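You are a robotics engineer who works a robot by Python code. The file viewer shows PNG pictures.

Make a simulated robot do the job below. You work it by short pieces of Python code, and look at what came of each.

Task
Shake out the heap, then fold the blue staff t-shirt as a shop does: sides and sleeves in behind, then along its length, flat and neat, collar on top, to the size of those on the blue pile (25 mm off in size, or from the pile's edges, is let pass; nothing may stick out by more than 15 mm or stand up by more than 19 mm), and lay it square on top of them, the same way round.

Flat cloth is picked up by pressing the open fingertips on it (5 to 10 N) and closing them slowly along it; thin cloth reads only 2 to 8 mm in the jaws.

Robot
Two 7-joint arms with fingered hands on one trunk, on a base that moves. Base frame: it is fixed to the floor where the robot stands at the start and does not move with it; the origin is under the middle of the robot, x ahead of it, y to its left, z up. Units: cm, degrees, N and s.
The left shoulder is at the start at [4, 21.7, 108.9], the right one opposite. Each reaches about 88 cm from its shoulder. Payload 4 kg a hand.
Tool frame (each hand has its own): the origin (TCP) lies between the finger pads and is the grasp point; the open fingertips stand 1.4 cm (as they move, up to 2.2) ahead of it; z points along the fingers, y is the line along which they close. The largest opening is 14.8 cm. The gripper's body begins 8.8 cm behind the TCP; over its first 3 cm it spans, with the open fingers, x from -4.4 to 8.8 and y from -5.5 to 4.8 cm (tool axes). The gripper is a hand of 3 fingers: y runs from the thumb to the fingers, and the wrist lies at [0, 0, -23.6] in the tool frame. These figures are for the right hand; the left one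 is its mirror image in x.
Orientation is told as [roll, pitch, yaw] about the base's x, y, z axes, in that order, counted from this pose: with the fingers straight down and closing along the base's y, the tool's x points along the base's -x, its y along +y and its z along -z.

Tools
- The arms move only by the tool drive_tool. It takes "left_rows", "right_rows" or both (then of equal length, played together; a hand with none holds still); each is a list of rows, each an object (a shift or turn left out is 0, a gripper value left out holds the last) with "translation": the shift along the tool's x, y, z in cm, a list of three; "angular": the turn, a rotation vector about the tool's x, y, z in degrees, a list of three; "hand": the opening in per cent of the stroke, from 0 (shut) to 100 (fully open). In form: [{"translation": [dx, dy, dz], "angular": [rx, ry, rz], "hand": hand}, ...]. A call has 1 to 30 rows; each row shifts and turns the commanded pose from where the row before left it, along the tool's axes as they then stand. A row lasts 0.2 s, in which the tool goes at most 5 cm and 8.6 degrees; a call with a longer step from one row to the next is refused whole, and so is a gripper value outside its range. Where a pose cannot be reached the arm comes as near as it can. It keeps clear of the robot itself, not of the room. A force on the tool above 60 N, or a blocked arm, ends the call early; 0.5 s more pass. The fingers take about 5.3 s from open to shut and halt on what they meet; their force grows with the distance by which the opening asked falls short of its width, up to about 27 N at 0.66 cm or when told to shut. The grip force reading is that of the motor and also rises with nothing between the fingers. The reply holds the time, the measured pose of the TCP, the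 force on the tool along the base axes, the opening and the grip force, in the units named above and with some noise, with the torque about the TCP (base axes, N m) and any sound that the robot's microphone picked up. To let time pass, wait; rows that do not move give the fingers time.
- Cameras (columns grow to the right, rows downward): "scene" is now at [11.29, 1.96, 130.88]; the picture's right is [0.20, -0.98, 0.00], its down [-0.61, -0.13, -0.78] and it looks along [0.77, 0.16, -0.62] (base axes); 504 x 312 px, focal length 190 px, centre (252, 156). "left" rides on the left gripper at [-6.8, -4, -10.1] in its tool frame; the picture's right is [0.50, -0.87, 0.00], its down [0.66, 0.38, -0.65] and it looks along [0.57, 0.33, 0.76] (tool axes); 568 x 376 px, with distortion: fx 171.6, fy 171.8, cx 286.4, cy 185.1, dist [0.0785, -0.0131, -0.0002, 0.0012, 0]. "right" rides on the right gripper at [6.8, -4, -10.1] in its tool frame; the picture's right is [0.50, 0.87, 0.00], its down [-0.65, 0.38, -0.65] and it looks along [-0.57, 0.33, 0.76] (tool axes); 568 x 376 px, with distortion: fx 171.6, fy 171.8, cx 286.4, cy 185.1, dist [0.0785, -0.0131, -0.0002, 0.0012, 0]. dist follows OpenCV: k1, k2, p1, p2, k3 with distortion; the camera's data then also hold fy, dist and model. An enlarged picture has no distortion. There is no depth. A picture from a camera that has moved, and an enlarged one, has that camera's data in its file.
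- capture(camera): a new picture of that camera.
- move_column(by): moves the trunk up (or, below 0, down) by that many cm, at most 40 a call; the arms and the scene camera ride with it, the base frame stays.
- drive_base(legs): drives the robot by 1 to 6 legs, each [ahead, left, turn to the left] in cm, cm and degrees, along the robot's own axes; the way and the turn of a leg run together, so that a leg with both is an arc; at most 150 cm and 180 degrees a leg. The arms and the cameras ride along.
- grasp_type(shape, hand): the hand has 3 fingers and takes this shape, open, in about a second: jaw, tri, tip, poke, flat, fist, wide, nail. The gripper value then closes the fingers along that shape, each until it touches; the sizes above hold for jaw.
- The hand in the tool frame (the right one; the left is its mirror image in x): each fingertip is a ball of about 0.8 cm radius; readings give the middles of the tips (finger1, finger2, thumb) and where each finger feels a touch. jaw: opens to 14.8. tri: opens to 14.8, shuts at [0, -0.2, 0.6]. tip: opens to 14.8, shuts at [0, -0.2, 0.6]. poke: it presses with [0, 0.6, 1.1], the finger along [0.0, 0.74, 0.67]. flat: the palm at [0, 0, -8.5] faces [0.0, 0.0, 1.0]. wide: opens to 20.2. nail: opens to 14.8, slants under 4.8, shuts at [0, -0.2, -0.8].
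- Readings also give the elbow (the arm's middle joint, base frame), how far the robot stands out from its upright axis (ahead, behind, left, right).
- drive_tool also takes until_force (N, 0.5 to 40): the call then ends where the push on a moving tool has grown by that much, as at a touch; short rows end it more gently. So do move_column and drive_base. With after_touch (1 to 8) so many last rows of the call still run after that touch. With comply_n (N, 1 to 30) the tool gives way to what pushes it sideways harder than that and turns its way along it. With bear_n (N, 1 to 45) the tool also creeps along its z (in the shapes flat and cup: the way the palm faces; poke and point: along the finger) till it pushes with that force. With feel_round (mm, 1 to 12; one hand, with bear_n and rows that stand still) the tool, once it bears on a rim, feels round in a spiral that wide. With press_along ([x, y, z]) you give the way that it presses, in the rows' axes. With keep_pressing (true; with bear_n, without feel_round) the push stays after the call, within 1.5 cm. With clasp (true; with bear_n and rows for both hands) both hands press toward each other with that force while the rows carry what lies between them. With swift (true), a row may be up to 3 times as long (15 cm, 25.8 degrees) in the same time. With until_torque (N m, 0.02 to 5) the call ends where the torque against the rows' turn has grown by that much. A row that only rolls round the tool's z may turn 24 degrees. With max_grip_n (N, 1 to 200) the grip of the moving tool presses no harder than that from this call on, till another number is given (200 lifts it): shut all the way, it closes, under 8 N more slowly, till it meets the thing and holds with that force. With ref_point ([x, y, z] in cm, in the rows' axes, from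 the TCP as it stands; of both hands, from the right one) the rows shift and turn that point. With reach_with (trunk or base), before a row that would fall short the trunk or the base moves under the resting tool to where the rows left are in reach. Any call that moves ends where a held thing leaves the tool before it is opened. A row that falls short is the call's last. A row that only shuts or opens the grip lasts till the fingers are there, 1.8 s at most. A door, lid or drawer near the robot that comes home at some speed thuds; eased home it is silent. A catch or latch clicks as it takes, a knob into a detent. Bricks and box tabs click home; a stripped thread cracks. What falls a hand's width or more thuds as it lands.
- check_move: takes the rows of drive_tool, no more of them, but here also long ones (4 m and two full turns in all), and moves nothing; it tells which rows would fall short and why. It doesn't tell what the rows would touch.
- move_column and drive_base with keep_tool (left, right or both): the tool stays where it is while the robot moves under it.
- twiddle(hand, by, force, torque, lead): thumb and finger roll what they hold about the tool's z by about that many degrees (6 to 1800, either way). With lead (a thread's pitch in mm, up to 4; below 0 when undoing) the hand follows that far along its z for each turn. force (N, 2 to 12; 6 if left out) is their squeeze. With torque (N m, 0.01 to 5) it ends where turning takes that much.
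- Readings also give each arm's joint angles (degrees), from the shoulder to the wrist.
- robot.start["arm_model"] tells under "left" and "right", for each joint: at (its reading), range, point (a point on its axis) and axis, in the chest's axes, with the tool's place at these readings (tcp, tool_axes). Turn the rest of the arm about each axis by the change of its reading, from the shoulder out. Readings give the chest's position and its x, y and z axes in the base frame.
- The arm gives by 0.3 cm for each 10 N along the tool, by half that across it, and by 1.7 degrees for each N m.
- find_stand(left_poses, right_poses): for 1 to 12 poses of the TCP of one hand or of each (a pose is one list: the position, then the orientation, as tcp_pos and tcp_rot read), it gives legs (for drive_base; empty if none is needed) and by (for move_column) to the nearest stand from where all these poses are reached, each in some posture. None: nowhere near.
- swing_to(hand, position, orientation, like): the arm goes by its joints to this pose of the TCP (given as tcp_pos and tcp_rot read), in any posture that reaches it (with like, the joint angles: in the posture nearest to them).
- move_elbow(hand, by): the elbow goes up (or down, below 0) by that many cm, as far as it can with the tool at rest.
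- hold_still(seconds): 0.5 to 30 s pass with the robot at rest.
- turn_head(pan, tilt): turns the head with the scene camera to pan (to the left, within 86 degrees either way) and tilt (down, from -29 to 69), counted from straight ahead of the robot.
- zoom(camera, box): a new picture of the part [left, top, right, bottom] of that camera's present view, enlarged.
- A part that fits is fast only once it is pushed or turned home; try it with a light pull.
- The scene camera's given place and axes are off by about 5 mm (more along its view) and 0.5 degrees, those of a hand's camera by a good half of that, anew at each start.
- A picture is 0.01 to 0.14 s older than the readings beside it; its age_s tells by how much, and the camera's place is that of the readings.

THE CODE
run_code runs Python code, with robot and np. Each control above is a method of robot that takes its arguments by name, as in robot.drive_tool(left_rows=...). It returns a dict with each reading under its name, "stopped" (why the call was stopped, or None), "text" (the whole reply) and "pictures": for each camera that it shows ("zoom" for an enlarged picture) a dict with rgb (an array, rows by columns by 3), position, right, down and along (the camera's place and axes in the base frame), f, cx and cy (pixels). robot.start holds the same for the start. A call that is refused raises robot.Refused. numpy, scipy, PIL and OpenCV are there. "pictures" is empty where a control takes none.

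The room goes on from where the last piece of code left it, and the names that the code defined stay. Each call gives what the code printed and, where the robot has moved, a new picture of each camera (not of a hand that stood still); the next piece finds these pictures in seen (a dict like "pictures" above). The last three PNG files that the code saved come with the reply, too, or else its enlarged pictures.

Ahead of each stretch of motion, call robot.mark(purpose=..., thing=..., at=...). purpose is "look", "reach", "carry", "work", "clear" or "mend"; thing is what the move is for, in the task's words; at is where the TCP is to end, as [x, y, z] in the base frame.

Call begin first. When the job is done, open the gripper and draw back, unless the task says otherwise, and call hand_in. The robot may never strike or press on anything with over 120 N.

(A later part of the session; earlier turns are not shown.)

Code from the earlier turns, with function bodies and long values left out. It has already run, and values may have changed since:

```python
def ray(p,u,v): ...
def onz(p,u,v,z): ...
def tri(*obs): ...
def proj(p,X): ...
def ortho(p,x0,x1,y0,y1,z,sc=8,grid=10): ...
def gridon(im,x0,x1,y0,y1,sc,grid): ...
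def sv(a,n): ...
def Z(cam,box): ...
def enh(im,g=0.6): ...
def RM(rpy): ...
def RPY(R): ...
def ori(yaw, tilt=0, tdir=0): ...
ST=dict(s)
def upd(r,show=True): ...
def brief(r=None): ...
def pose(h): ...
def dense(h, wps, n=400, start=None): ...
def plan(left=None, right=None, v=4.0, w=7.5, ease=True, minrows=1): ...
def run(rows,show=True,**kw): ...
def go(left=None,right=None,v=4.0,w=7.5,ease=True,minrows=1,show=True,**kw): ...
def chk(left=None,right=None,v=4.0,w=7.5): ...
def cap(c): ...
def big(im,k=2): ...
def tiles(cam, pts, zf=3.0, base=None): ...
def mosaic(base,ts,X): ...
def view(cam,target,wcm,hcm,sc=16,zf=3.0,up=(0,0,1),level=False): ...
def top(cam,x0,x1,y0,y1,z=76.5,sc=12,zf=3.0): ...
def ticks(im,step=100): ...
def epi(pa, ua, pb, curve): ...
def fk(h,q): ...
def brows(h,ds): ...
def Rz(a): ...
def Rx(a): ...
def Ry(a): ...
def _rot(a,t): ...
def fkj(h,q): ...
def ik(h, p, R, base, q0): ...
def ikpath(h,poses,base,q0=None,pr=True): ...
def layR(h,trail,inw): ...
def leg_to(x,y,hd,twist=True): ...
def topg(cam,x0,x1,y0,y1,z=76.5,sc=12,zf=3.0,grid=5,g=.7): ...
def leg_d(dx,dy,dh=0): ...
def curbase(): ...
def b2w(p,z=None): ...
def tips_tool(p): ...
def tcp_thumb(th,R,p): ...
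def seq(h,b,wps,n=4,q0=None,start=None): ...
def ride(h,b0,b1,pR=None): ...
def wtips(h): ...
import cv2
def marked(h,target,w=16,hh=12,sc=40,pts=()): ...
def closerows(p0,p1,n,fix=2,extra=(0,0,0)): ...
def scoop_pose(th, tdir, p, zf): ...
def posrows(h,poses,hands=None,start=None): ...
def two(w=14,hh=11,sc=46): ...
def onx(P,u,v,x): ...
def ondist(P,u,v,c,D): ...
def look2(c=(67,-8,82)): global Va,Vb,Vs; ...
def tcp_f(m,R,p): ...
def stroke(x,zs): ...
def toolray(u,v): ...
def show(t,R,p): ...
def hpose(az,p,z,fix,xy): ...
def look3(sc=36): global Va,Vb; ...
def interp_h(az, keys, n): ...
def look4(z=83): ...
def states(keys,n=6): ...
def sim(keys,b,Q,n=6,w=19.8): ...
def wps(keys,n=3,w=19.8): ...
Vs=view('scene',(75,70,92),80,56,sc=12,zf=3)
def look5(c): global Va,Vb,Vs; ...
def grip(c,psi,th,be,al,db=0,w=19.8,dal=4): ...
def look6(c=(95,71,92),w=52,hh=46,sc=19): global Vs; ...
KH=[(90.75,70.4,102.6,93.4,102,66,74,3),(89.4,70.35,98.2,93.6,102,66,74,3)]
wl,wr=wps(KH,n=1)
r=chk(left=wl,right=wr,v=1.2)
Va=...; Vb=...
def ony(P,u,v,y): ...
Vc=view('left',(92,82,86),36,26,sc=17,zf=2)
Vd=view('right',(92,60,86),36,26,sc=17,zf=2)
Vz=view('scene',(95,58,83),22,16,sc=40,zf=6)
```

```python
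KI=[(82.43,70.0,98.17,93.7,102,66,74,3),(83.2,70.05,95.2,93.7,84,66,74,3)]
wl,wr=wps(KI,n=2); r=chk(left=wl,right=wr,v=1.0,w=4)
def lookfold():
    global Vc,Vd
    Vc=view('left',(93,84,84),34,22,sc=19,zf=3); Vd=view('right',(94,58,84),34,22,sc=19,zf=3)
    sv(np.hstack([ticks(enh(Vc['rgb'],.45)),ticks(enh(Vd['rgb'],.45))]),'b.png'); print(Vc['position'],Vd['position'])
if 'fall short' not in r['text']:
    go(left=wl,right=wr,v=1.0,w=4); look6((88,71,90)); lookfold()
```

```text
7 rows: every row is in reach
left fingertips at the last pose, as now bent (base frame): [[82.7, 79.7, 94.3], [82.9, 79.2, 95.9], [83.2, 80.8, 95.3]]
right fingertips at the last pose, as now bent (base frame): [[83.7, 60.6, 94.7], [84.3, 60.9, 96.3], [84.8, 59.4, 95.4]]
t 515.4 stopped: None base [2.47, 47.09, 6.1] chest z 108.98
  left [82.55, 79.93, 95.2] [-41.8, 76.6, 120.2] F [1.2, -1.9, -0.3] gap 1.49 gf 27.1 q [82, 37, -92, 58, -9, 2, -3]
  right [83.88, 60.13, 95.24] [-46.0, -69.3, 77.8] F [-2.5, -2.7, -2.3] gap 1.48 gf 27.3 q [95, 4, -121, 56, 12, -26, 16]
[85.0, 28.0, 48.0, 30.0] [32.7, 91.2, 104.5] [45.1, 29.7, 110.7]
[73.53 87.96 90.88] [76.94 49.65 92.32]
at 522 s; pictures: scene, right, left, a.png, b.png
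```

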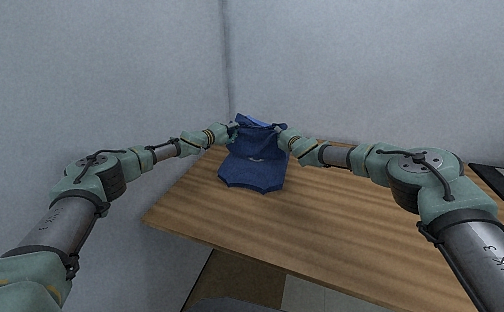

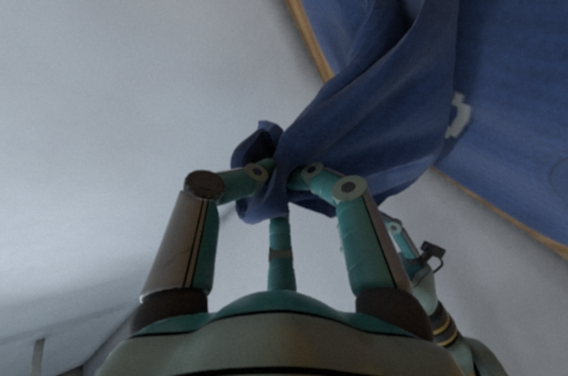

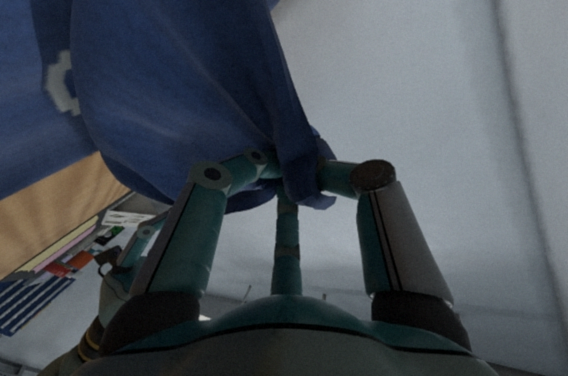

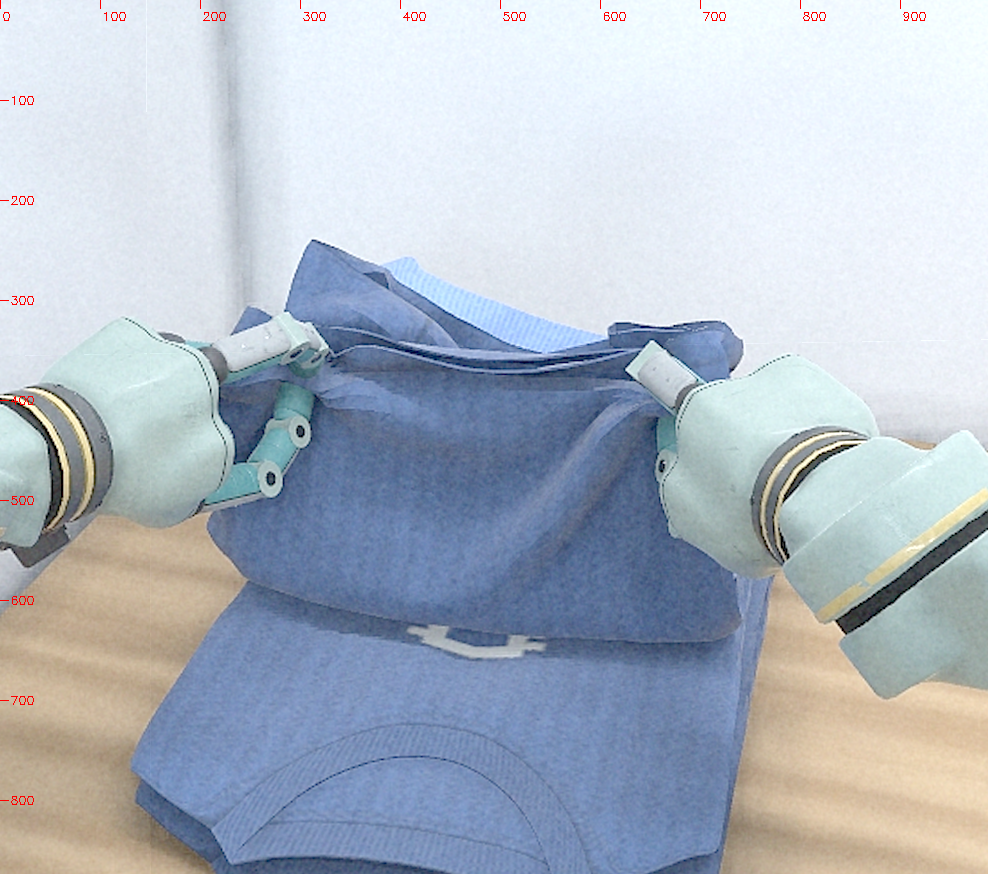

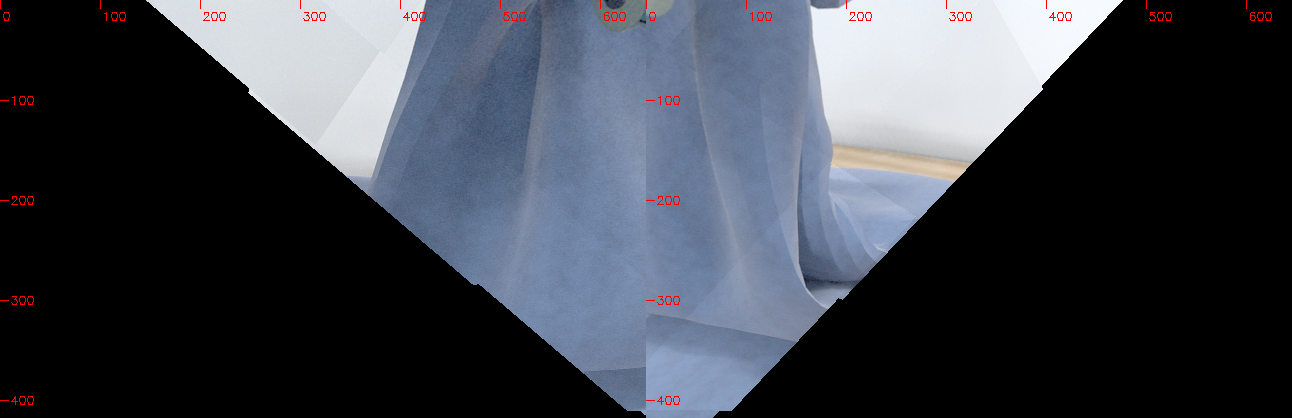

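```python
for z in(83,83.5,84,84.5):
    print(z,[onz(Vd,*uv,z).round(1).tolist() for uv in((186,168),(319,180))],onz(Vc,360,177,z).round(1))
print('table back edge seen',onz(Vd,250,152,77.9).round(1))
print('R hem edge',[ony(Vd,*uv,57.5).round(1).tolist() for uv in((153,200),(156,275),(182,308))],'R front edge',[ony(Vd,*uv,58).round(1).tolist() for uv in((160,240),(190,278),(230,252))])
print('contact',[onz(Vd,*uv,81.2).round(1).tolist() for uv in((5,315),(150,340))], onz(Vc,600,370,81.2).round(1))
```

```text
83 [[98.5, 72.0, 83.0], [100.5, 61.5, 83.0]] [102.8  79.1  83. ]
83.5 [[97.3, 70.8, 83.5], [99.3, 60.9, 83.5]] [100.9  79.6  83.5]
84 [[96.2, 69.6, 84.0], [98.0, 60.2, 84.0]] [99.1 80.2 84. ]
84.5 [[95.0, 68.4, 84.5], [96.7, 59.6, 84.5]] [97.2 80.7 84.5]
table back edge seen [119.5  81.6  77.9]
R hem edge [[83.3, 57.5, 88.6], [82.9, 57.5, 86.5], [83.6, 57.5, 85.0]] R front edge [[83.7, 58.0, 87.1], [84.5, 58.0, 85.4], [86.5, 58.0, 85.3]]
contact [[83.3, 68.2, 81.2], [85.0, 61.3, 81.2]] [82.5 76.5 81.2]
at 522 s; pictures: none, as the robot has not moved
```

```python
robot.mark(purpose='look',thing='fold of the blue staff t-shirt on the pile',at=[83.9,60.1,95.2])
G=grip((83.2,70.05,95.2),93.7,58,66,74,3)
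wr=[(G['right'][0],G['right'][1],None)]
r=chk(right=wr,v=1.0,w=4.5)
if 'fall short' not in r['text']:
    go(right=wr,v=1.0,w=4.5)
    Vd=view('right',(94,58,82),30,18,sc=34,zf=3); sv(ticks(enh(Vd['rgb'],.45)),'b.png'); print(Vd['position'])
    Vz=view('scene',(95,58,83),26,20,sc=36,zf=6); sv(ticks(enh(Vz['rgb'],.45)),'a.png')
```

```text
8 rows: every row is in reach
right fingertips at the last pose, as now bent (base frame): [[83.4, 60.7, 94.8], [84.7, 61.0, 95.9], [84.8, 59.4, 94.9]]
t 526.0 stopped: None base [2.47, 47.09, 6.1] chest z 108.99
  left [82.55, 79.9, 95.17] [-41.7, 76.5, 120.2] F [1.2, -1.7, -0.4] gap 1.49 gf 27.4 q [82, 37, -92, 58, -9, 2, -3]
  right [84.09, 60.23, 95.16] [-1.9, -52.7, 38.1] F [-1.4, -2.2, -1.9] gap 1.48 gf 27.0 q [84, -5, -59, 27, 74, -54, -79]
[76.59 49.83 95.95]
at 526 s; pictures: scene, right, b.png, a.png
```

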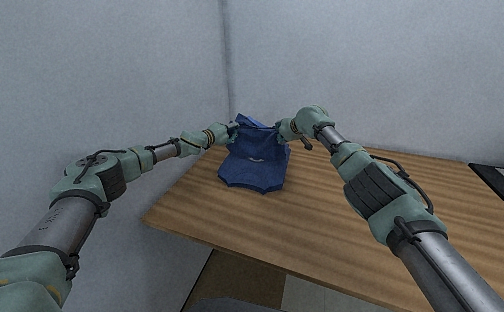

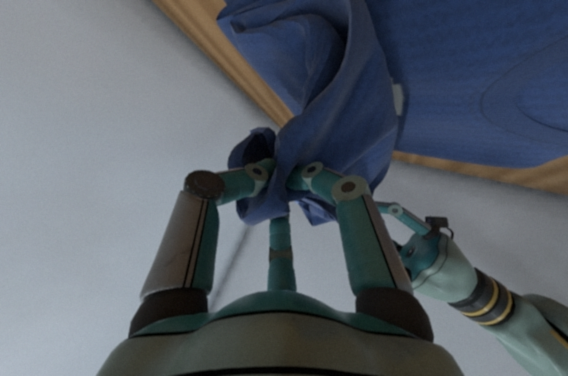

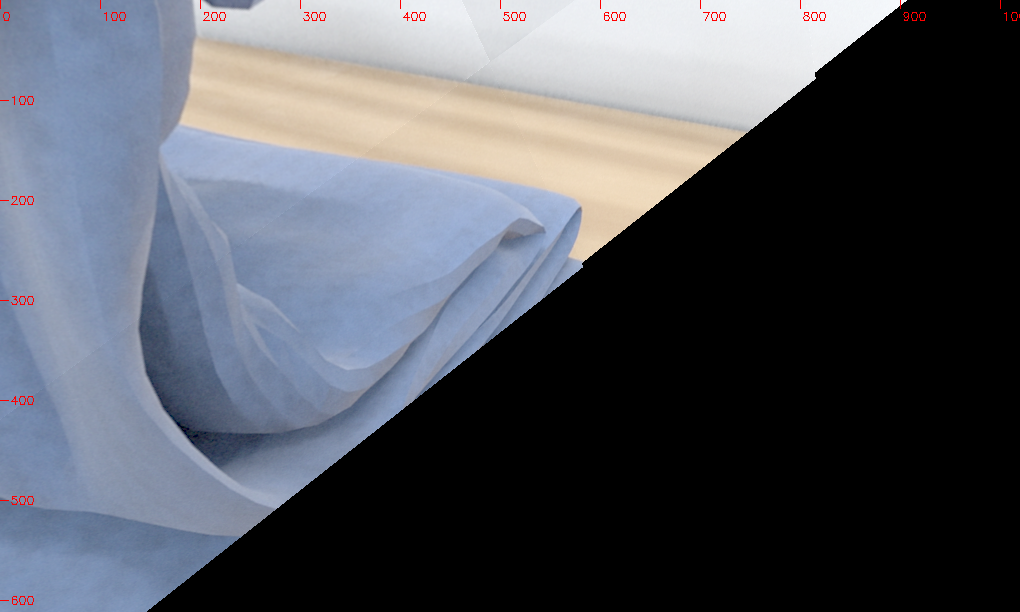

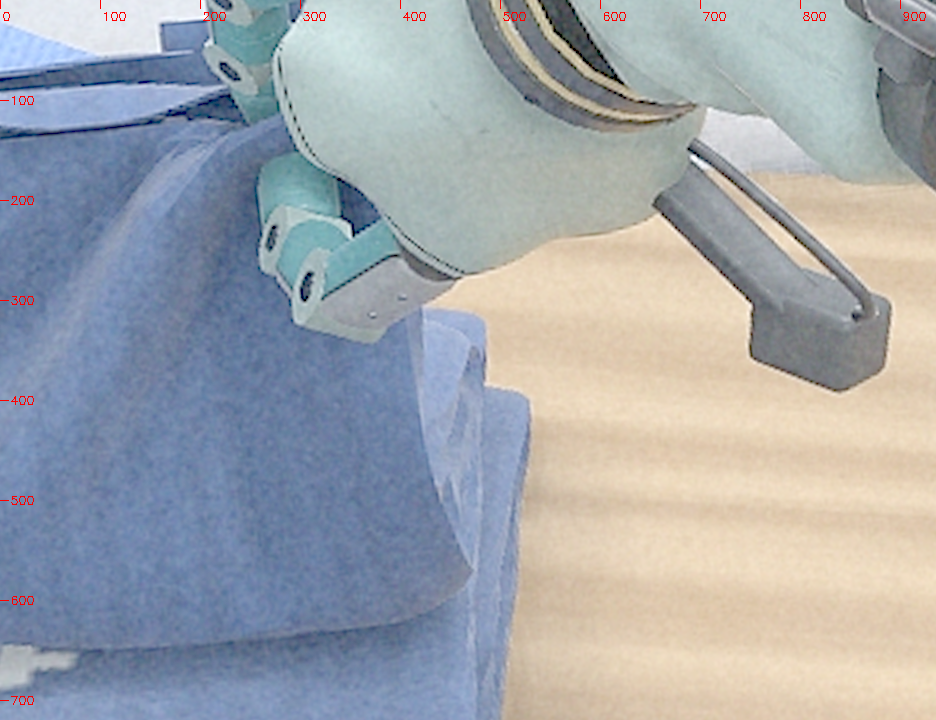

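```python
print('bundle corner',tri((Vd,527,219),(Vz,468,347)),tri((Vd,545,231),(Vz,478,360)))
print('pile corner',tri((Vd,579,204),(Vz,484,320)))
for z in(82.5,83,83.5): print(z,[onz(Vd,*uv,z).round(1).tolist() for uv in((527,219),(480,188),(400,164),(185,126))])
```

```text
bundle corner (array([95.04, 58.02, 83.9 ]), [0.43, 0.43]) (array([96.05, 57.85, 82.94]), [0.48, 0.48])
pile corner (array([99.  , 57.9 , 82.46]), [0.42, 0.42])
82.5 [[98.1, 59.3, 82.5], [99.4, 61.7, 82.5], [99.8, 65.3, 82.5], [99.1, 75.1, 82.5]]
83 [[97.3, 58.9, 83.0], [98.5, 61.3, 83.0], [99.0, 64.7, 83.0], [98.2, 74.1, 83.0]]
83.5 [[96.5, 58.6, 83.5], [97.7, 60.8, 83.5], [98.1, 64.1, 83.5], [97.4, 73.2, 83.5]]
at 526 s; pictures: none, as the robot has not moved
```

```python
robot.mark(purpose='mend',thing='folded blue staff t-shirt (lay it again, square on the pile)',at=[100.5,80.8,105])
G1=grip((85.5,70.3,100.5),93.5,90,66,74,3); G2=grip((87.6,70.6,108.8),93.3,100,66,74,3)
wl=[(G1['left'][0],G1['left'][1],None),(G2['left'][0],G2['left'][1],None)]; wr=[(G1['right'][0],G1['right'][1],None),(G2['right'][0],G2['right'][1],None)]
r=chk(left=wl,right=wr,v=1.4,w=4.5)
if 'fall short' not in r['text']:
    go(left=wl,right=wr,v=1.4,w=4.5); print(ST['left_elbow'],ST['right_elbow'])
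    if ST['left_elbow'][1]<90.5:
        upd(robot.drive_base(legs=[leg_to(15.8,47.2,6.1)])); upd(robot.hold_still(seconds=0.8),False); look6()
```

```text
15 rows: every row is in reach
left fingertips at the last pose, as now bent (base frame): [[87.3, 80.3, 108.0], [87.1, 79.8, 109.6], [87.6, 81.4, 109.1]]
right fingertips at the last pose, as now bent (base frame): [[87.9, 61.1, 108.2], [88.0, 61.4, 110.0], [88.8, 59.9, 109.3]]
t 530.9 stopped: None base [2.47, 47.09, 6.1] chest z 108.99
  left [86.96, 80.49, 108.87] [-110.6, 74.4, 52.8] F [1.4, -2.3, -1.3] gap 1.51 gf 27.2 q [82, 27, -70, 40, -18, 15, -21]
  right [88.03, 60.73, 108.81] [-90.3, -67.8, 118.9] F [-2.0, -4.2, -2.7] gap 1.48 gf 26.5 q [81, -1, -59, 40, 16, -20, -60]
[36.0, 86.4, 105.6] [44.4, 32.9, 104.9]
t 533.6 stopped: None base [15.67, 46.63, 5.9] chest z 108.99
  left [100.3, 80.6, 108.82] [-110.5, 74.5, 53.0] F [1.2, -2.1, -1.3] gap 1.51 gf 26.5 q [82, 27, -70, 40, -18, 15, -21]
  right [101.38, 60.82, 108.77] [-90.2, -67.8, 118.8] F [-2.0, -4.0, -2.3] gap 1.48 gf 27.0 q [81, -1, -59, 40, 16, -20, -60]
[90.0, 28.0, 43.0, 28.0] [49.3, 86.6, 105.5] [57.8, 32.9, 104.8]
at 535 s; pictures: scene, right, left, a.png
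```

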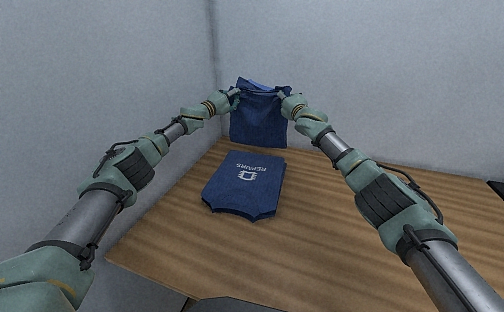

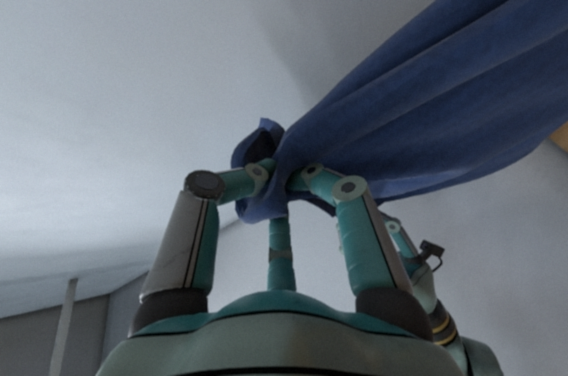

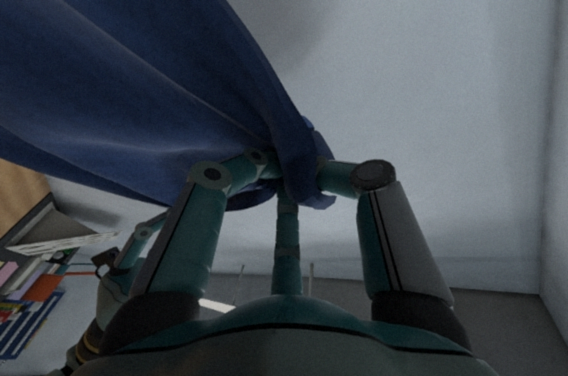

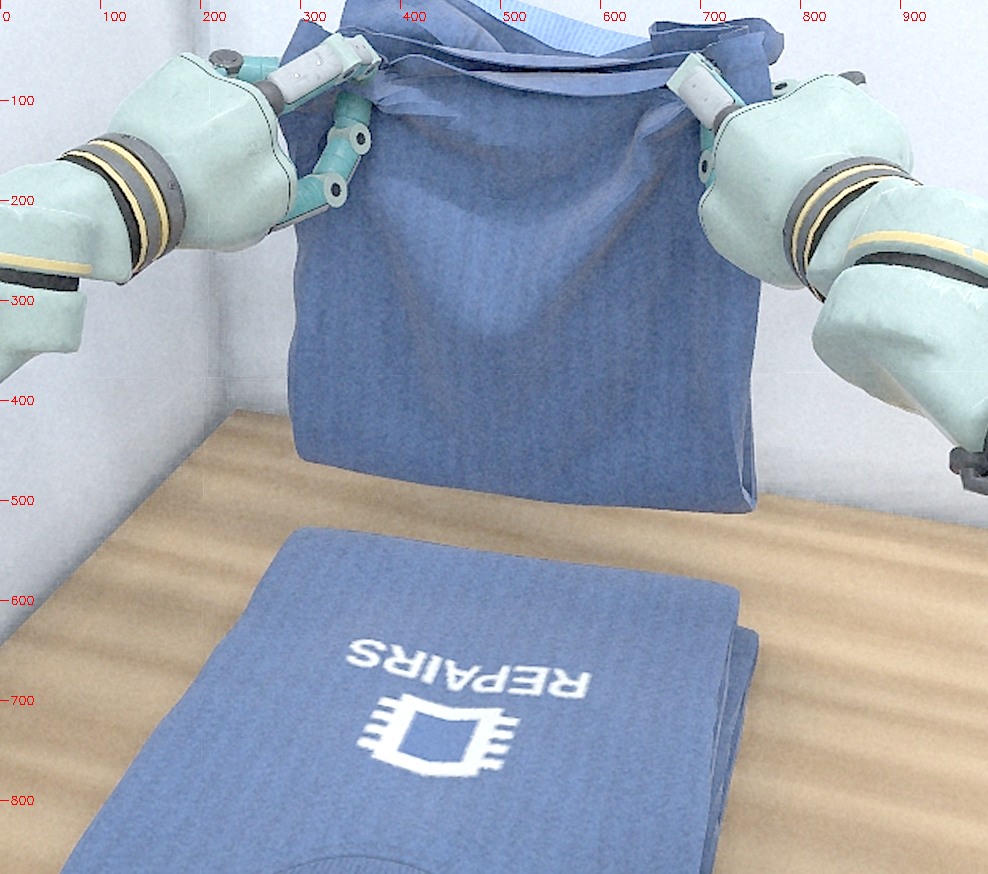

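```python
pr=pose('right')[0]; pl=pose('left')[0]
for dz in(-25,-24,-23,-22):
    print(dz,'R',(onz(Vs,750,512,pr[2]+dz)).round(1),'mid',onz(Vs,520,497,pr[2]+dz).round(1),'L',(onz(Vs,300,458,pl[2]+dz)).round(1))
Vz=view('scene',(101,71.5,86),34,14,sc=32,zf=6); sv(ticks(enh(Vz['rgb'],.45)),'a.png')
```

```text
-25 R [104.8  58.4  83.8] mid [102.5  71.7  83.8] L [102.9  86.   83.8]
-24 R [103.2  58.2  84.8] mid [100.9  71.2  84.8] L [101.4  85.3  84.8]
-23 R [101.6  58.   85.8] mid [99.3 70.8 85.8] L [99.8 84.5 85.8]
-22 R [100.   57.9  86.8] mid [97.8 70.3 86.8] L [98.2 83.8 86.8]
at 535 s; pictures: a.png
```

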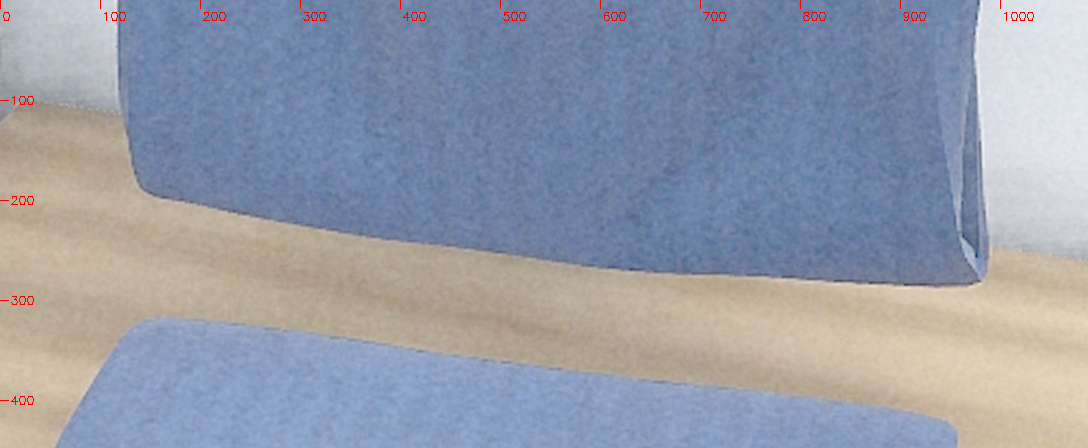

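```python
KG=[(100.85,70.7,108.8,93.1,100,66,74,3),(100.5,70.7,105.0,92.6,100,66,74,3),(99.2,70.65,103.2,92.6,100,66,74,3),(97.0,70.55,101.8,92.8,98,66,74,3)]
wl,wr=wps(KG,n=1); r=chk(left=wl,right=wr,v=0.9)
if 'fall short' not in r['text']:
    go(left=wl,right=wr,v=0.9); print(ST['left_elbow'])
    upd(robot.drive_base(legs=[leg_d(-3.3,-0.15,0)]))
    look6((95,71,91))
    Vz=view('scene',(100,71.5,83),34,14,sc=32,zf=6); sv(ticks(enh(Vz['rgb'],.45)),'b.png')
```

```text
12 rows: every row is in reach
left fingertips at the last pose, as now bent (base frame): [[96.9, 80.3, 101.0], [96.7, 79.8, 102.6], [97.1, 81.4, 102.1]]
right fingertips at the last pose, as now bent (base frame): [[97.3, 61.1, 101.3], [97.6, 61.4, 102.9], [98.3, 59.9, 102.2]]
t 538.5 stopped: None base [15.66, 46.63, 5.9] chest z 108.99
  left [96.51, 80.54, 101.8] [-102.6, 75.5, 59.9] F [2.1, -1.9, -0.7] gap 1.51 gf 26.6 q [72, 35, -66, 56, -15, 7, -22]
  right [97.41, 60.67, 101.8] [-86.2, -68.3, 114.3] F [-1.9, -3.8, -2.2] gap 1.48 gf 27.1 q [68, 2, -51, 58, 6, -31, -55]
[45.8, 90.5, 100.6]
t 540.4 stopped: None base [12.45, 46.76, 6.0] chest z 108.99
  left [93.24, 80.28, 101.89] [-102.9, 75.6, 59.7] F [1.3, -1.7, -0.6] gap 1.51 gf 26.8 q [72, 35, -66, 56, -15, 7, -22]
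  right [94.06, 60.45, 101.78] [-85.3, -68.3, 113.6] F [-2.0, -3.7, -2.2] gap 1.48 gf 26.9 q [68, 2, -52, 59, 7, -32, -56]
[86.0, 28.0, 48.0, 28.0] [42.5, 90.3, 100.7] [53.0, 30.3, 96.9]
at 541 s; pictures: scene, right, left, a.png, b.png
```

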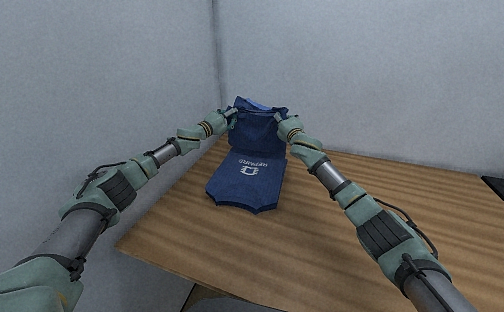

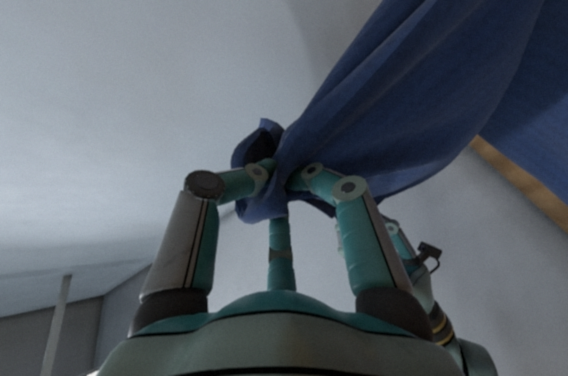

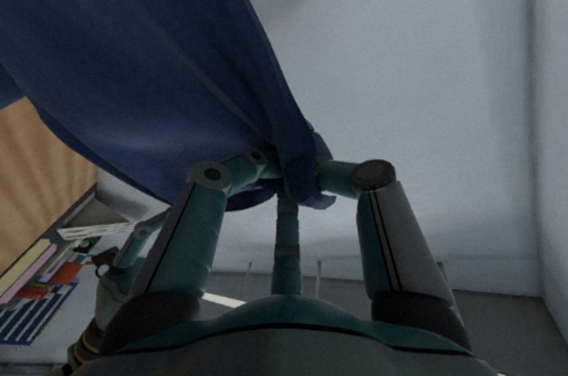

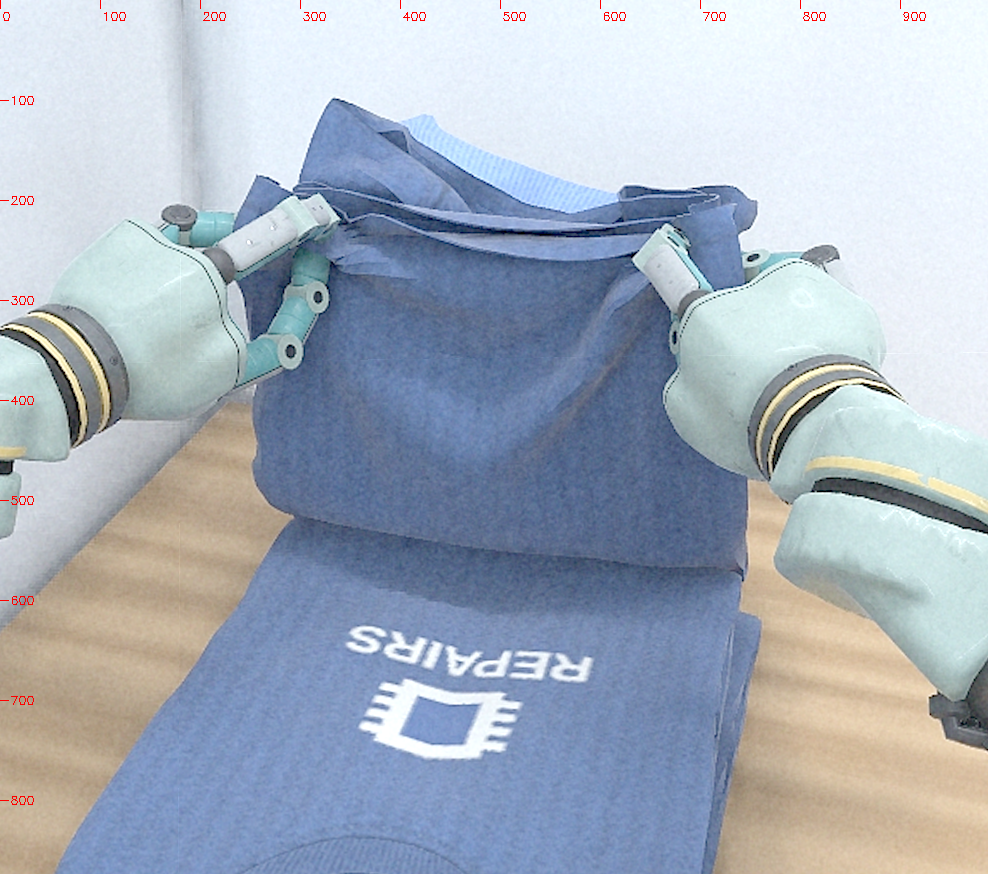

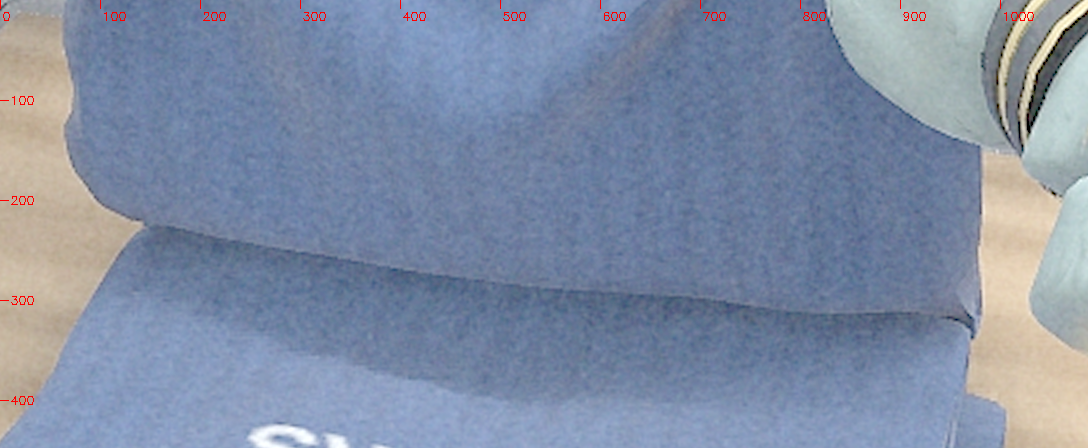

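```python
robot.mark(purpose='carry',thing='folded blue staff t-shirt',at=[81,79.7,92.5])
def cen():
    return (pose('left')[0]+pose('right')[0])/2
def armto(c,th,psi=93.3,v=1.1):
    G=grip(c,psi,th,66,74,3); wl=[(G['left'][0],G['left'][1],None)]; wr=[(G['right'][0],G['right'][1],None)]
    r=chk(left=wl,right=wr,v=v,w=4)
    if 'fall short' in r['text']: raise RuntimeError('short')
    go(left=wl,right=wr,v=v,w=4); print(ST['left_elbow'],ST['right_elbow'])
armto((93.2,70.3,98.0),96)
upd(robot.drive_base(legs=[leg_d(-5.6,-0.4,0)]))
look6((91,71,90))
Vz=view('scene',(97,71.5,83),34,14,sc=32,zf=6); sv(ticks(enh(Vz['rgb'],.45)),'b.png')
```

```text
6 rows: every row is in reach
left fingertips at the last pose, as now bent (base frame): [[92.9, 79.9, 97.1], [92.8, 79.5, 98.8], [93.2, 81.1, 98.2]]
right fingertips at the last pose, as now bent (base frame): [[93.6, 60.8, 97.5], [94.0, 61.2, 99.1], [94.7, 59.6, 98.4]]
t 542.6 stopped: None base [12.45, 46.77, 6.0] chest z 108.99
  left [92.62, 80.15, 97.9] [-95.8, 76.6, 67.3] F [1.7, -1.7, 0.0] gap 1.51 gf 27.2 q [68, 35, -64, 58, -15, 5, -23]
  right [93.8, 60.39, 97.98] [-80.8, -69.2, 109.8] F [-1.9, -4.0, -2.2] gap 1.48 gf 26.9 q [65, 2, -52, 58, 5, -29, -55]
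[41.8, 90.2, 98.5] [52.4, 30.2, 95.1]
t 544.8 stopped: None base [6.98, 45.82, 5.9] chest z 108.99
  left [87.0, 79.77, 98.0] [-95.9, 76.6, 67.1] F [1.6, -1.9, -0.7] gap 1.51 gf 27.1 q [68, 35, -64, 58, -15, 5, -23]
  right [88.16, 60.02, 98.07] [-80.3, -69.1, 109.4] F [-2.3, -3.9, -2.8] gap 1.48 gf 26.9 q [65, 2, -52, 58, 6, -30, -55]
[85.0, 28.0, 48.0, 28.0] [36.2, 89.8, 98.6] [46.8, 29.8, 95.2]
at 545 s; pictures: scene, right, left, a.png, b.png
```

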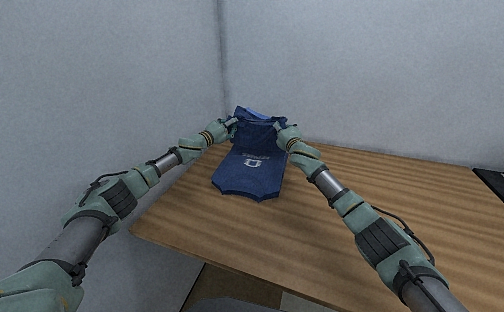

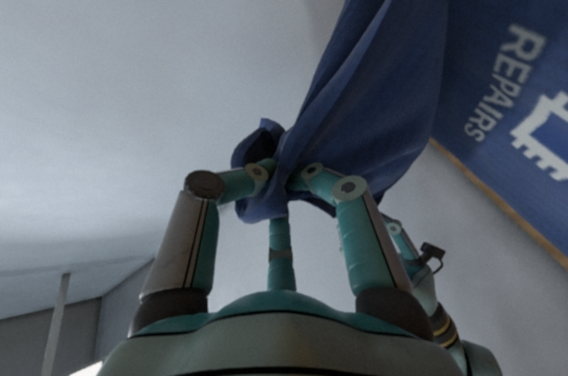

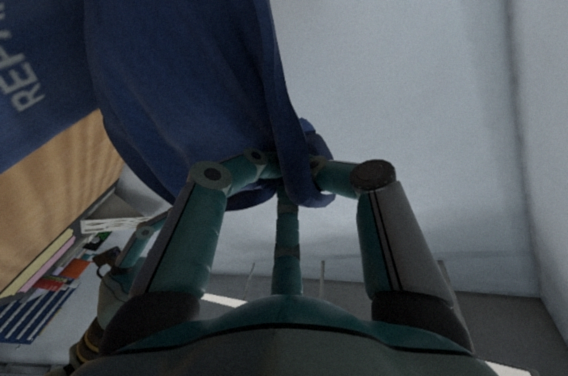

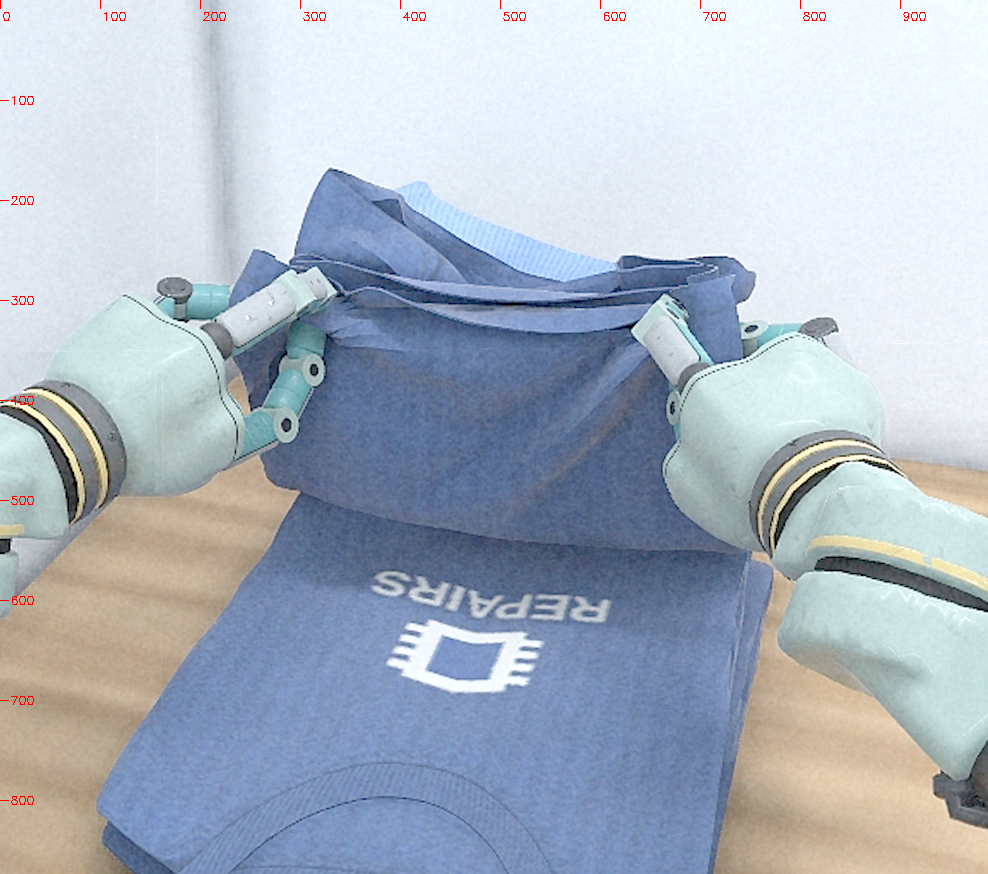

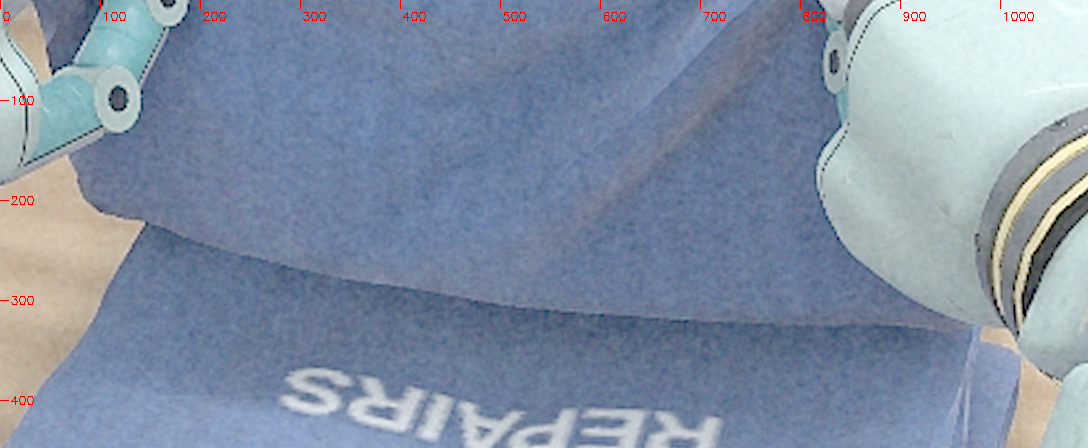

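```python
c=(86.3,69.9,95.0)
GL=grip(c,93.5,94,66,74,3); GR=grip(c,93.5,60,66,74,3)
wl=[(GL['left'][0],GL['left'][1],None)]; wr=[(GR['right'][0],GR['right'][1],None)]
r=chk(left=wl,right=wr,v=1.0,w=4.5)
def lookR():
    global Vd,Vz
    Vd=view('right',(96,58,82),30,18,sc=34,zf=3); sv(ticks(enh(Vd['rgb'],.45)),'b.png'); print(Vd['position'])
    Vz=view('scene',(95,62,84),32,22,sc=32,zf=6); sv(ticks(enh(Vz['rgb'],.45)),'a.png')
if 'fall short' not in r['text']:
    go(left=wl,right=wr,v=1.0,w=4.5); print(ST['left_elbow']); lookR()
```

```text
10 rows: every row is in reach
left fingertips at the last pose, as now bent (base frame): [[86.0, 79.5, 94.1], [85.9, 79.1, 95.8], [86.3, 80.7, 95.2]]
right fingertips at the last pose, as now bent (base frame): [[86.5, 60.4, 94.7], [87.8, 60.8, 95.8], [87.9, 59.2, 94.8]]
t 548.2 stopped: None base [6.97, 45.82, 5.9] chest z 108.99
  left [85.66, 79.79, 95.02] [-88.6, 77.4, 74.2] F [1.9, -1.9, -0.1] gap 1.51 gf 26.4 q [65, 36, -63, 61, -15, 4, -23]
  right [86.96, 60.09, 94.98] [-3.5, -54.6, 39.4] F [-1.6, -2.9, -2.0] gap 1.48 gf 26.9 q [79, -1, -56, 43, 64, -58, -67]
[35.0, 90.6, 97.1]
[79.48 49.52 95.33]
at 549 s; pictures: scene, right, left, b.png, a.png
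```

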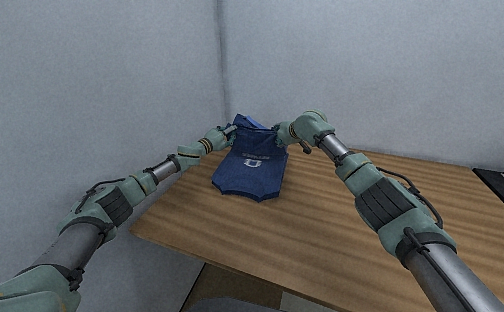

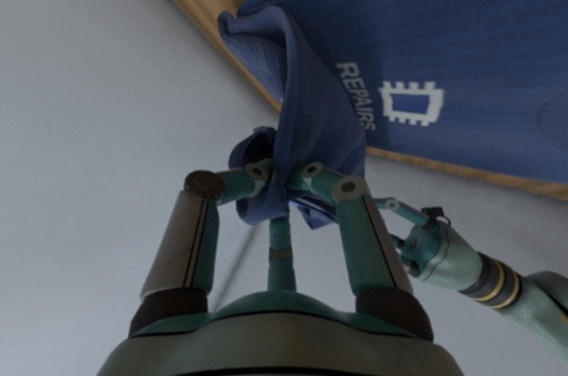

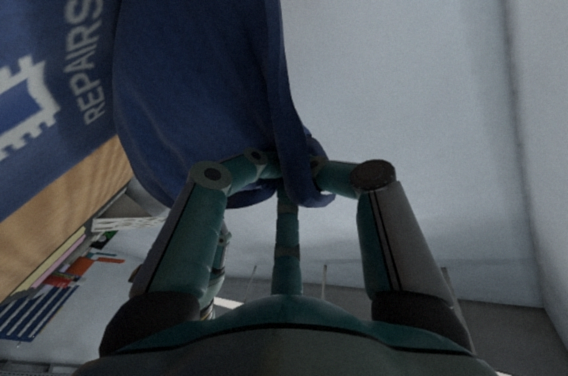

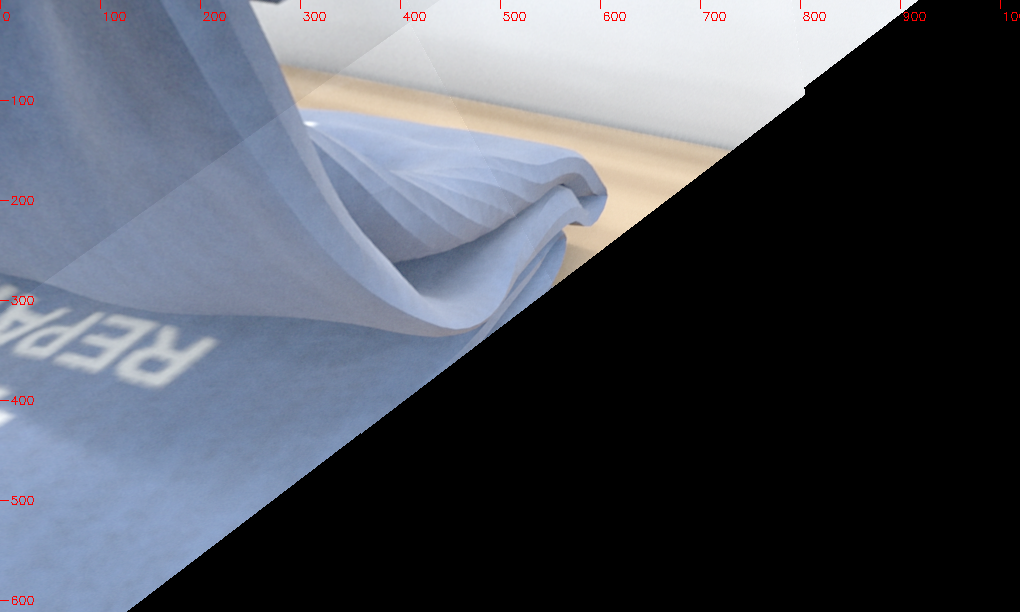

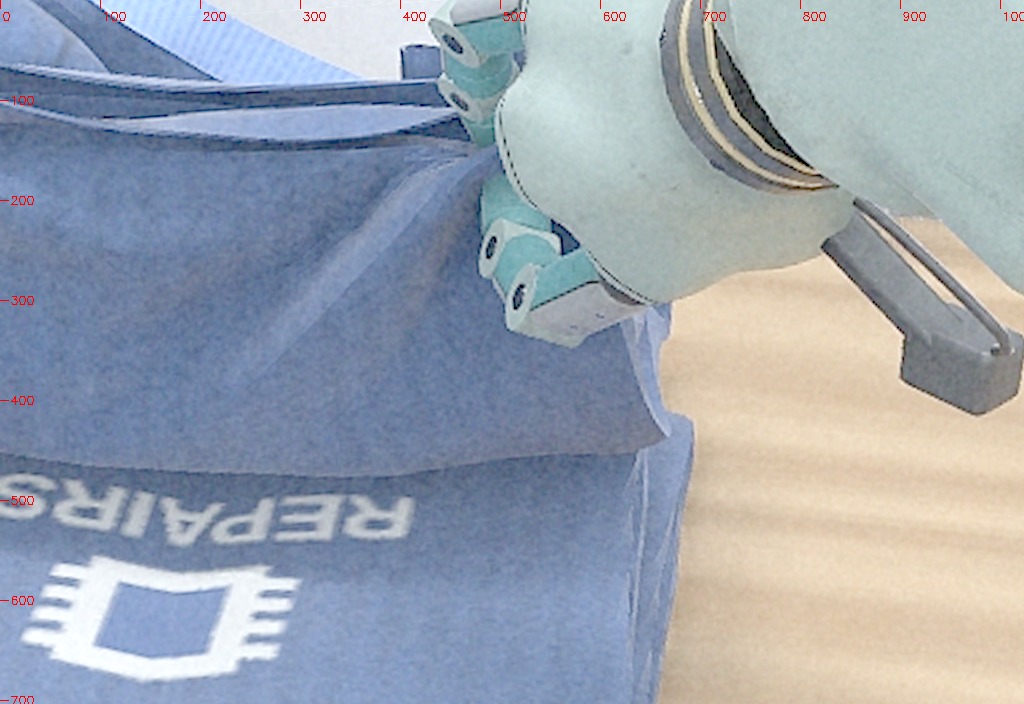

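```python
print('pile',[onz(Vd,565,238,z).round(1).tolist() for z in(80.5,81,81.3)])
print('bundle outer',[onz(Vd,606,197,z).round(1).tolist() for z in(81,81.5,82,82.5)])
print('bundle under',[onz(Vd,590,226,z).round(1).tolist() for z in(80.5,81,81.5)])
print('bundle top',[[onz(Vd,*uv,z).round(1).tolist() for uv in((578,153),(450,125),(305,108))] for z in(83,83.5,84)])
print(tri((Vd,590,226),(Vz,668,338)))
```

```text
pile [[102.7, 59.1, 80.5], [101.9, 58.8, 81.0], [101.4, 58.6, 81.3]]
bundle outer [[105.5, 58.6, 81.0], [104.6, 58.3, 81.5], [103.7, 58.0, 82.0], [102.8, 57.7, 82.5]]
bundle under [[103.9, 58.6, 80.5], [103.1, 58.3, 81.0], [102.3, 58.0, 81.5]]
bundle top [[[104.7, 59.6, 83.0], [104.8, 65.2, 83.0], [103.6, 71.6, 83.0]], [[103.7, 59.2, 83.5], [103.8, 64.6, 83.5], [102.6, 70.7, 83.5]], [[102.6, 58.8, 84.0], [102.7, 63.9, 84.0], [101.6, 69.8, 84.0]]]
(array([101.26,  57.72,  81.64]), [0.4, 0.4])
at 549 s; pictures: none, as the robot has not moved
```

```python
upd(robot.drive_base(legs=[leg_d(-3.6,-0.25,0)])); lookR()
def markpile(V,im):
    im=np.ascontiguousarray(im)
    for q in((101.5,58.6,81.2),(100.9,71.7,81.2)):
        u,v=np.ravel(proj(V,np.array(q)))[:2]; cv2.circle(im,(int(u),int(v)),3,(255,255,0),-1)
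    return im
```

```text
t 550.8 stopped: None base [3.63, 46.01, 6.2] chest z 108.99
  left [82.26, 79.4, 95.01] [-87.5, 77.5, 75.6] F [1.5, -1.9, -1.0] gap 1.51 gf 26.9 q [65, 36, -64, 61, -14, 3, -22]
  right [83.5, 59.61, 94.95] [-3.5, -54.6, 39.3] F [-1.8, -2.5, -2.4] gap 1.48 gf 27.0 q [79, -1, -56, 43, 64, -58, -67]
[75.97 49.13 95.37]
at 551 s; pictures: scene, right, left, b.png, a.png
```

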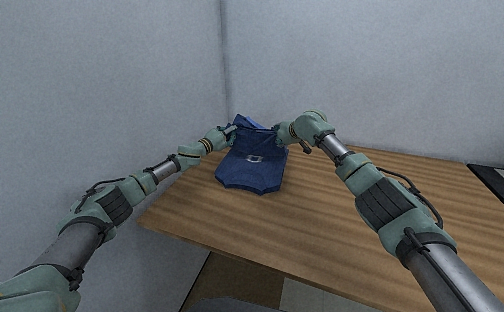

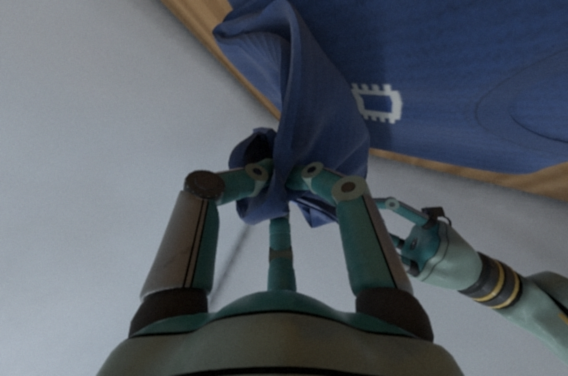

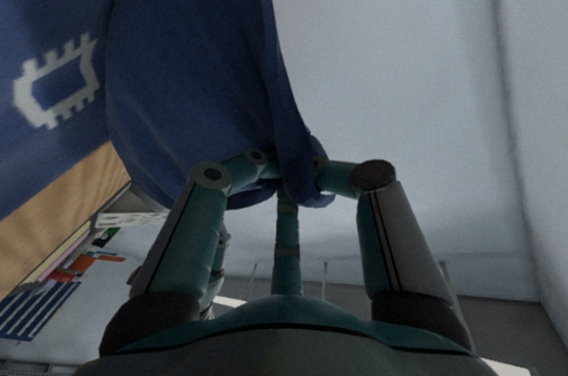

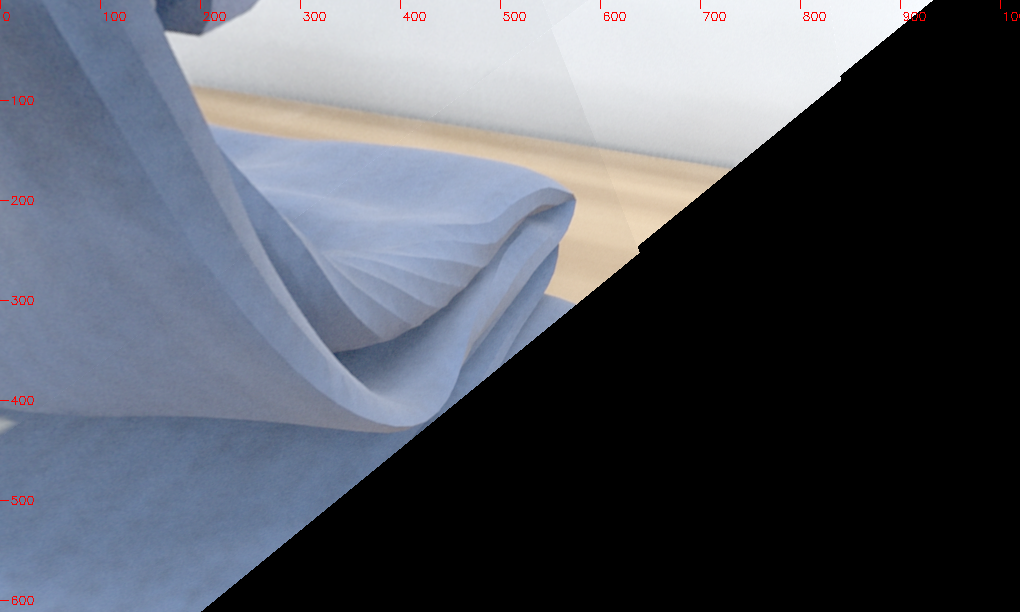

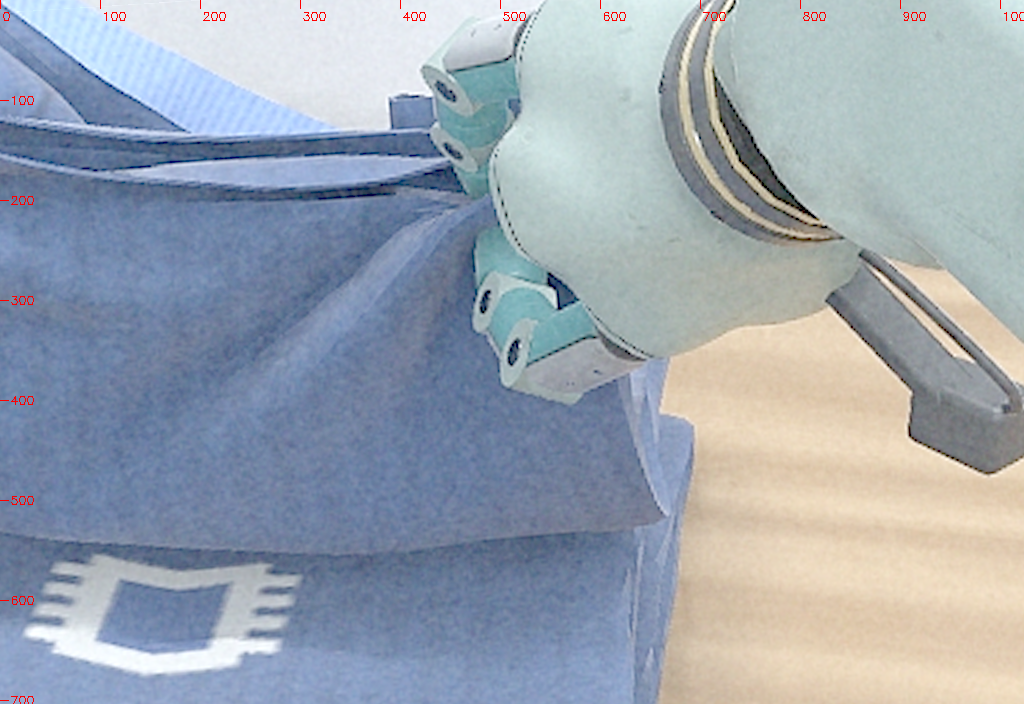

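```python
import inspect
brief()
```

```text
t 550.8 stopped: None base [3.63, 46.01, 6.2] chest z 108.99
  left [82.26, 79.4, 95.01] [-87.5, 77.5, 75.6] F [1.5, -1.9, -1.0] gap 1.51 gf 26.9 q [65, 36, -64, 61, -14, 3, -22]
  right [83.5, 59.61, 94.95] [-3.5, -54.6, 39.3] F [-1.8, -2.5, -2.4] gap 1.48 gf 27.0 q [79, -1, -56, 43, 64, -58, -67]
at 551 s; pictures: none, as the robot has not moved
```

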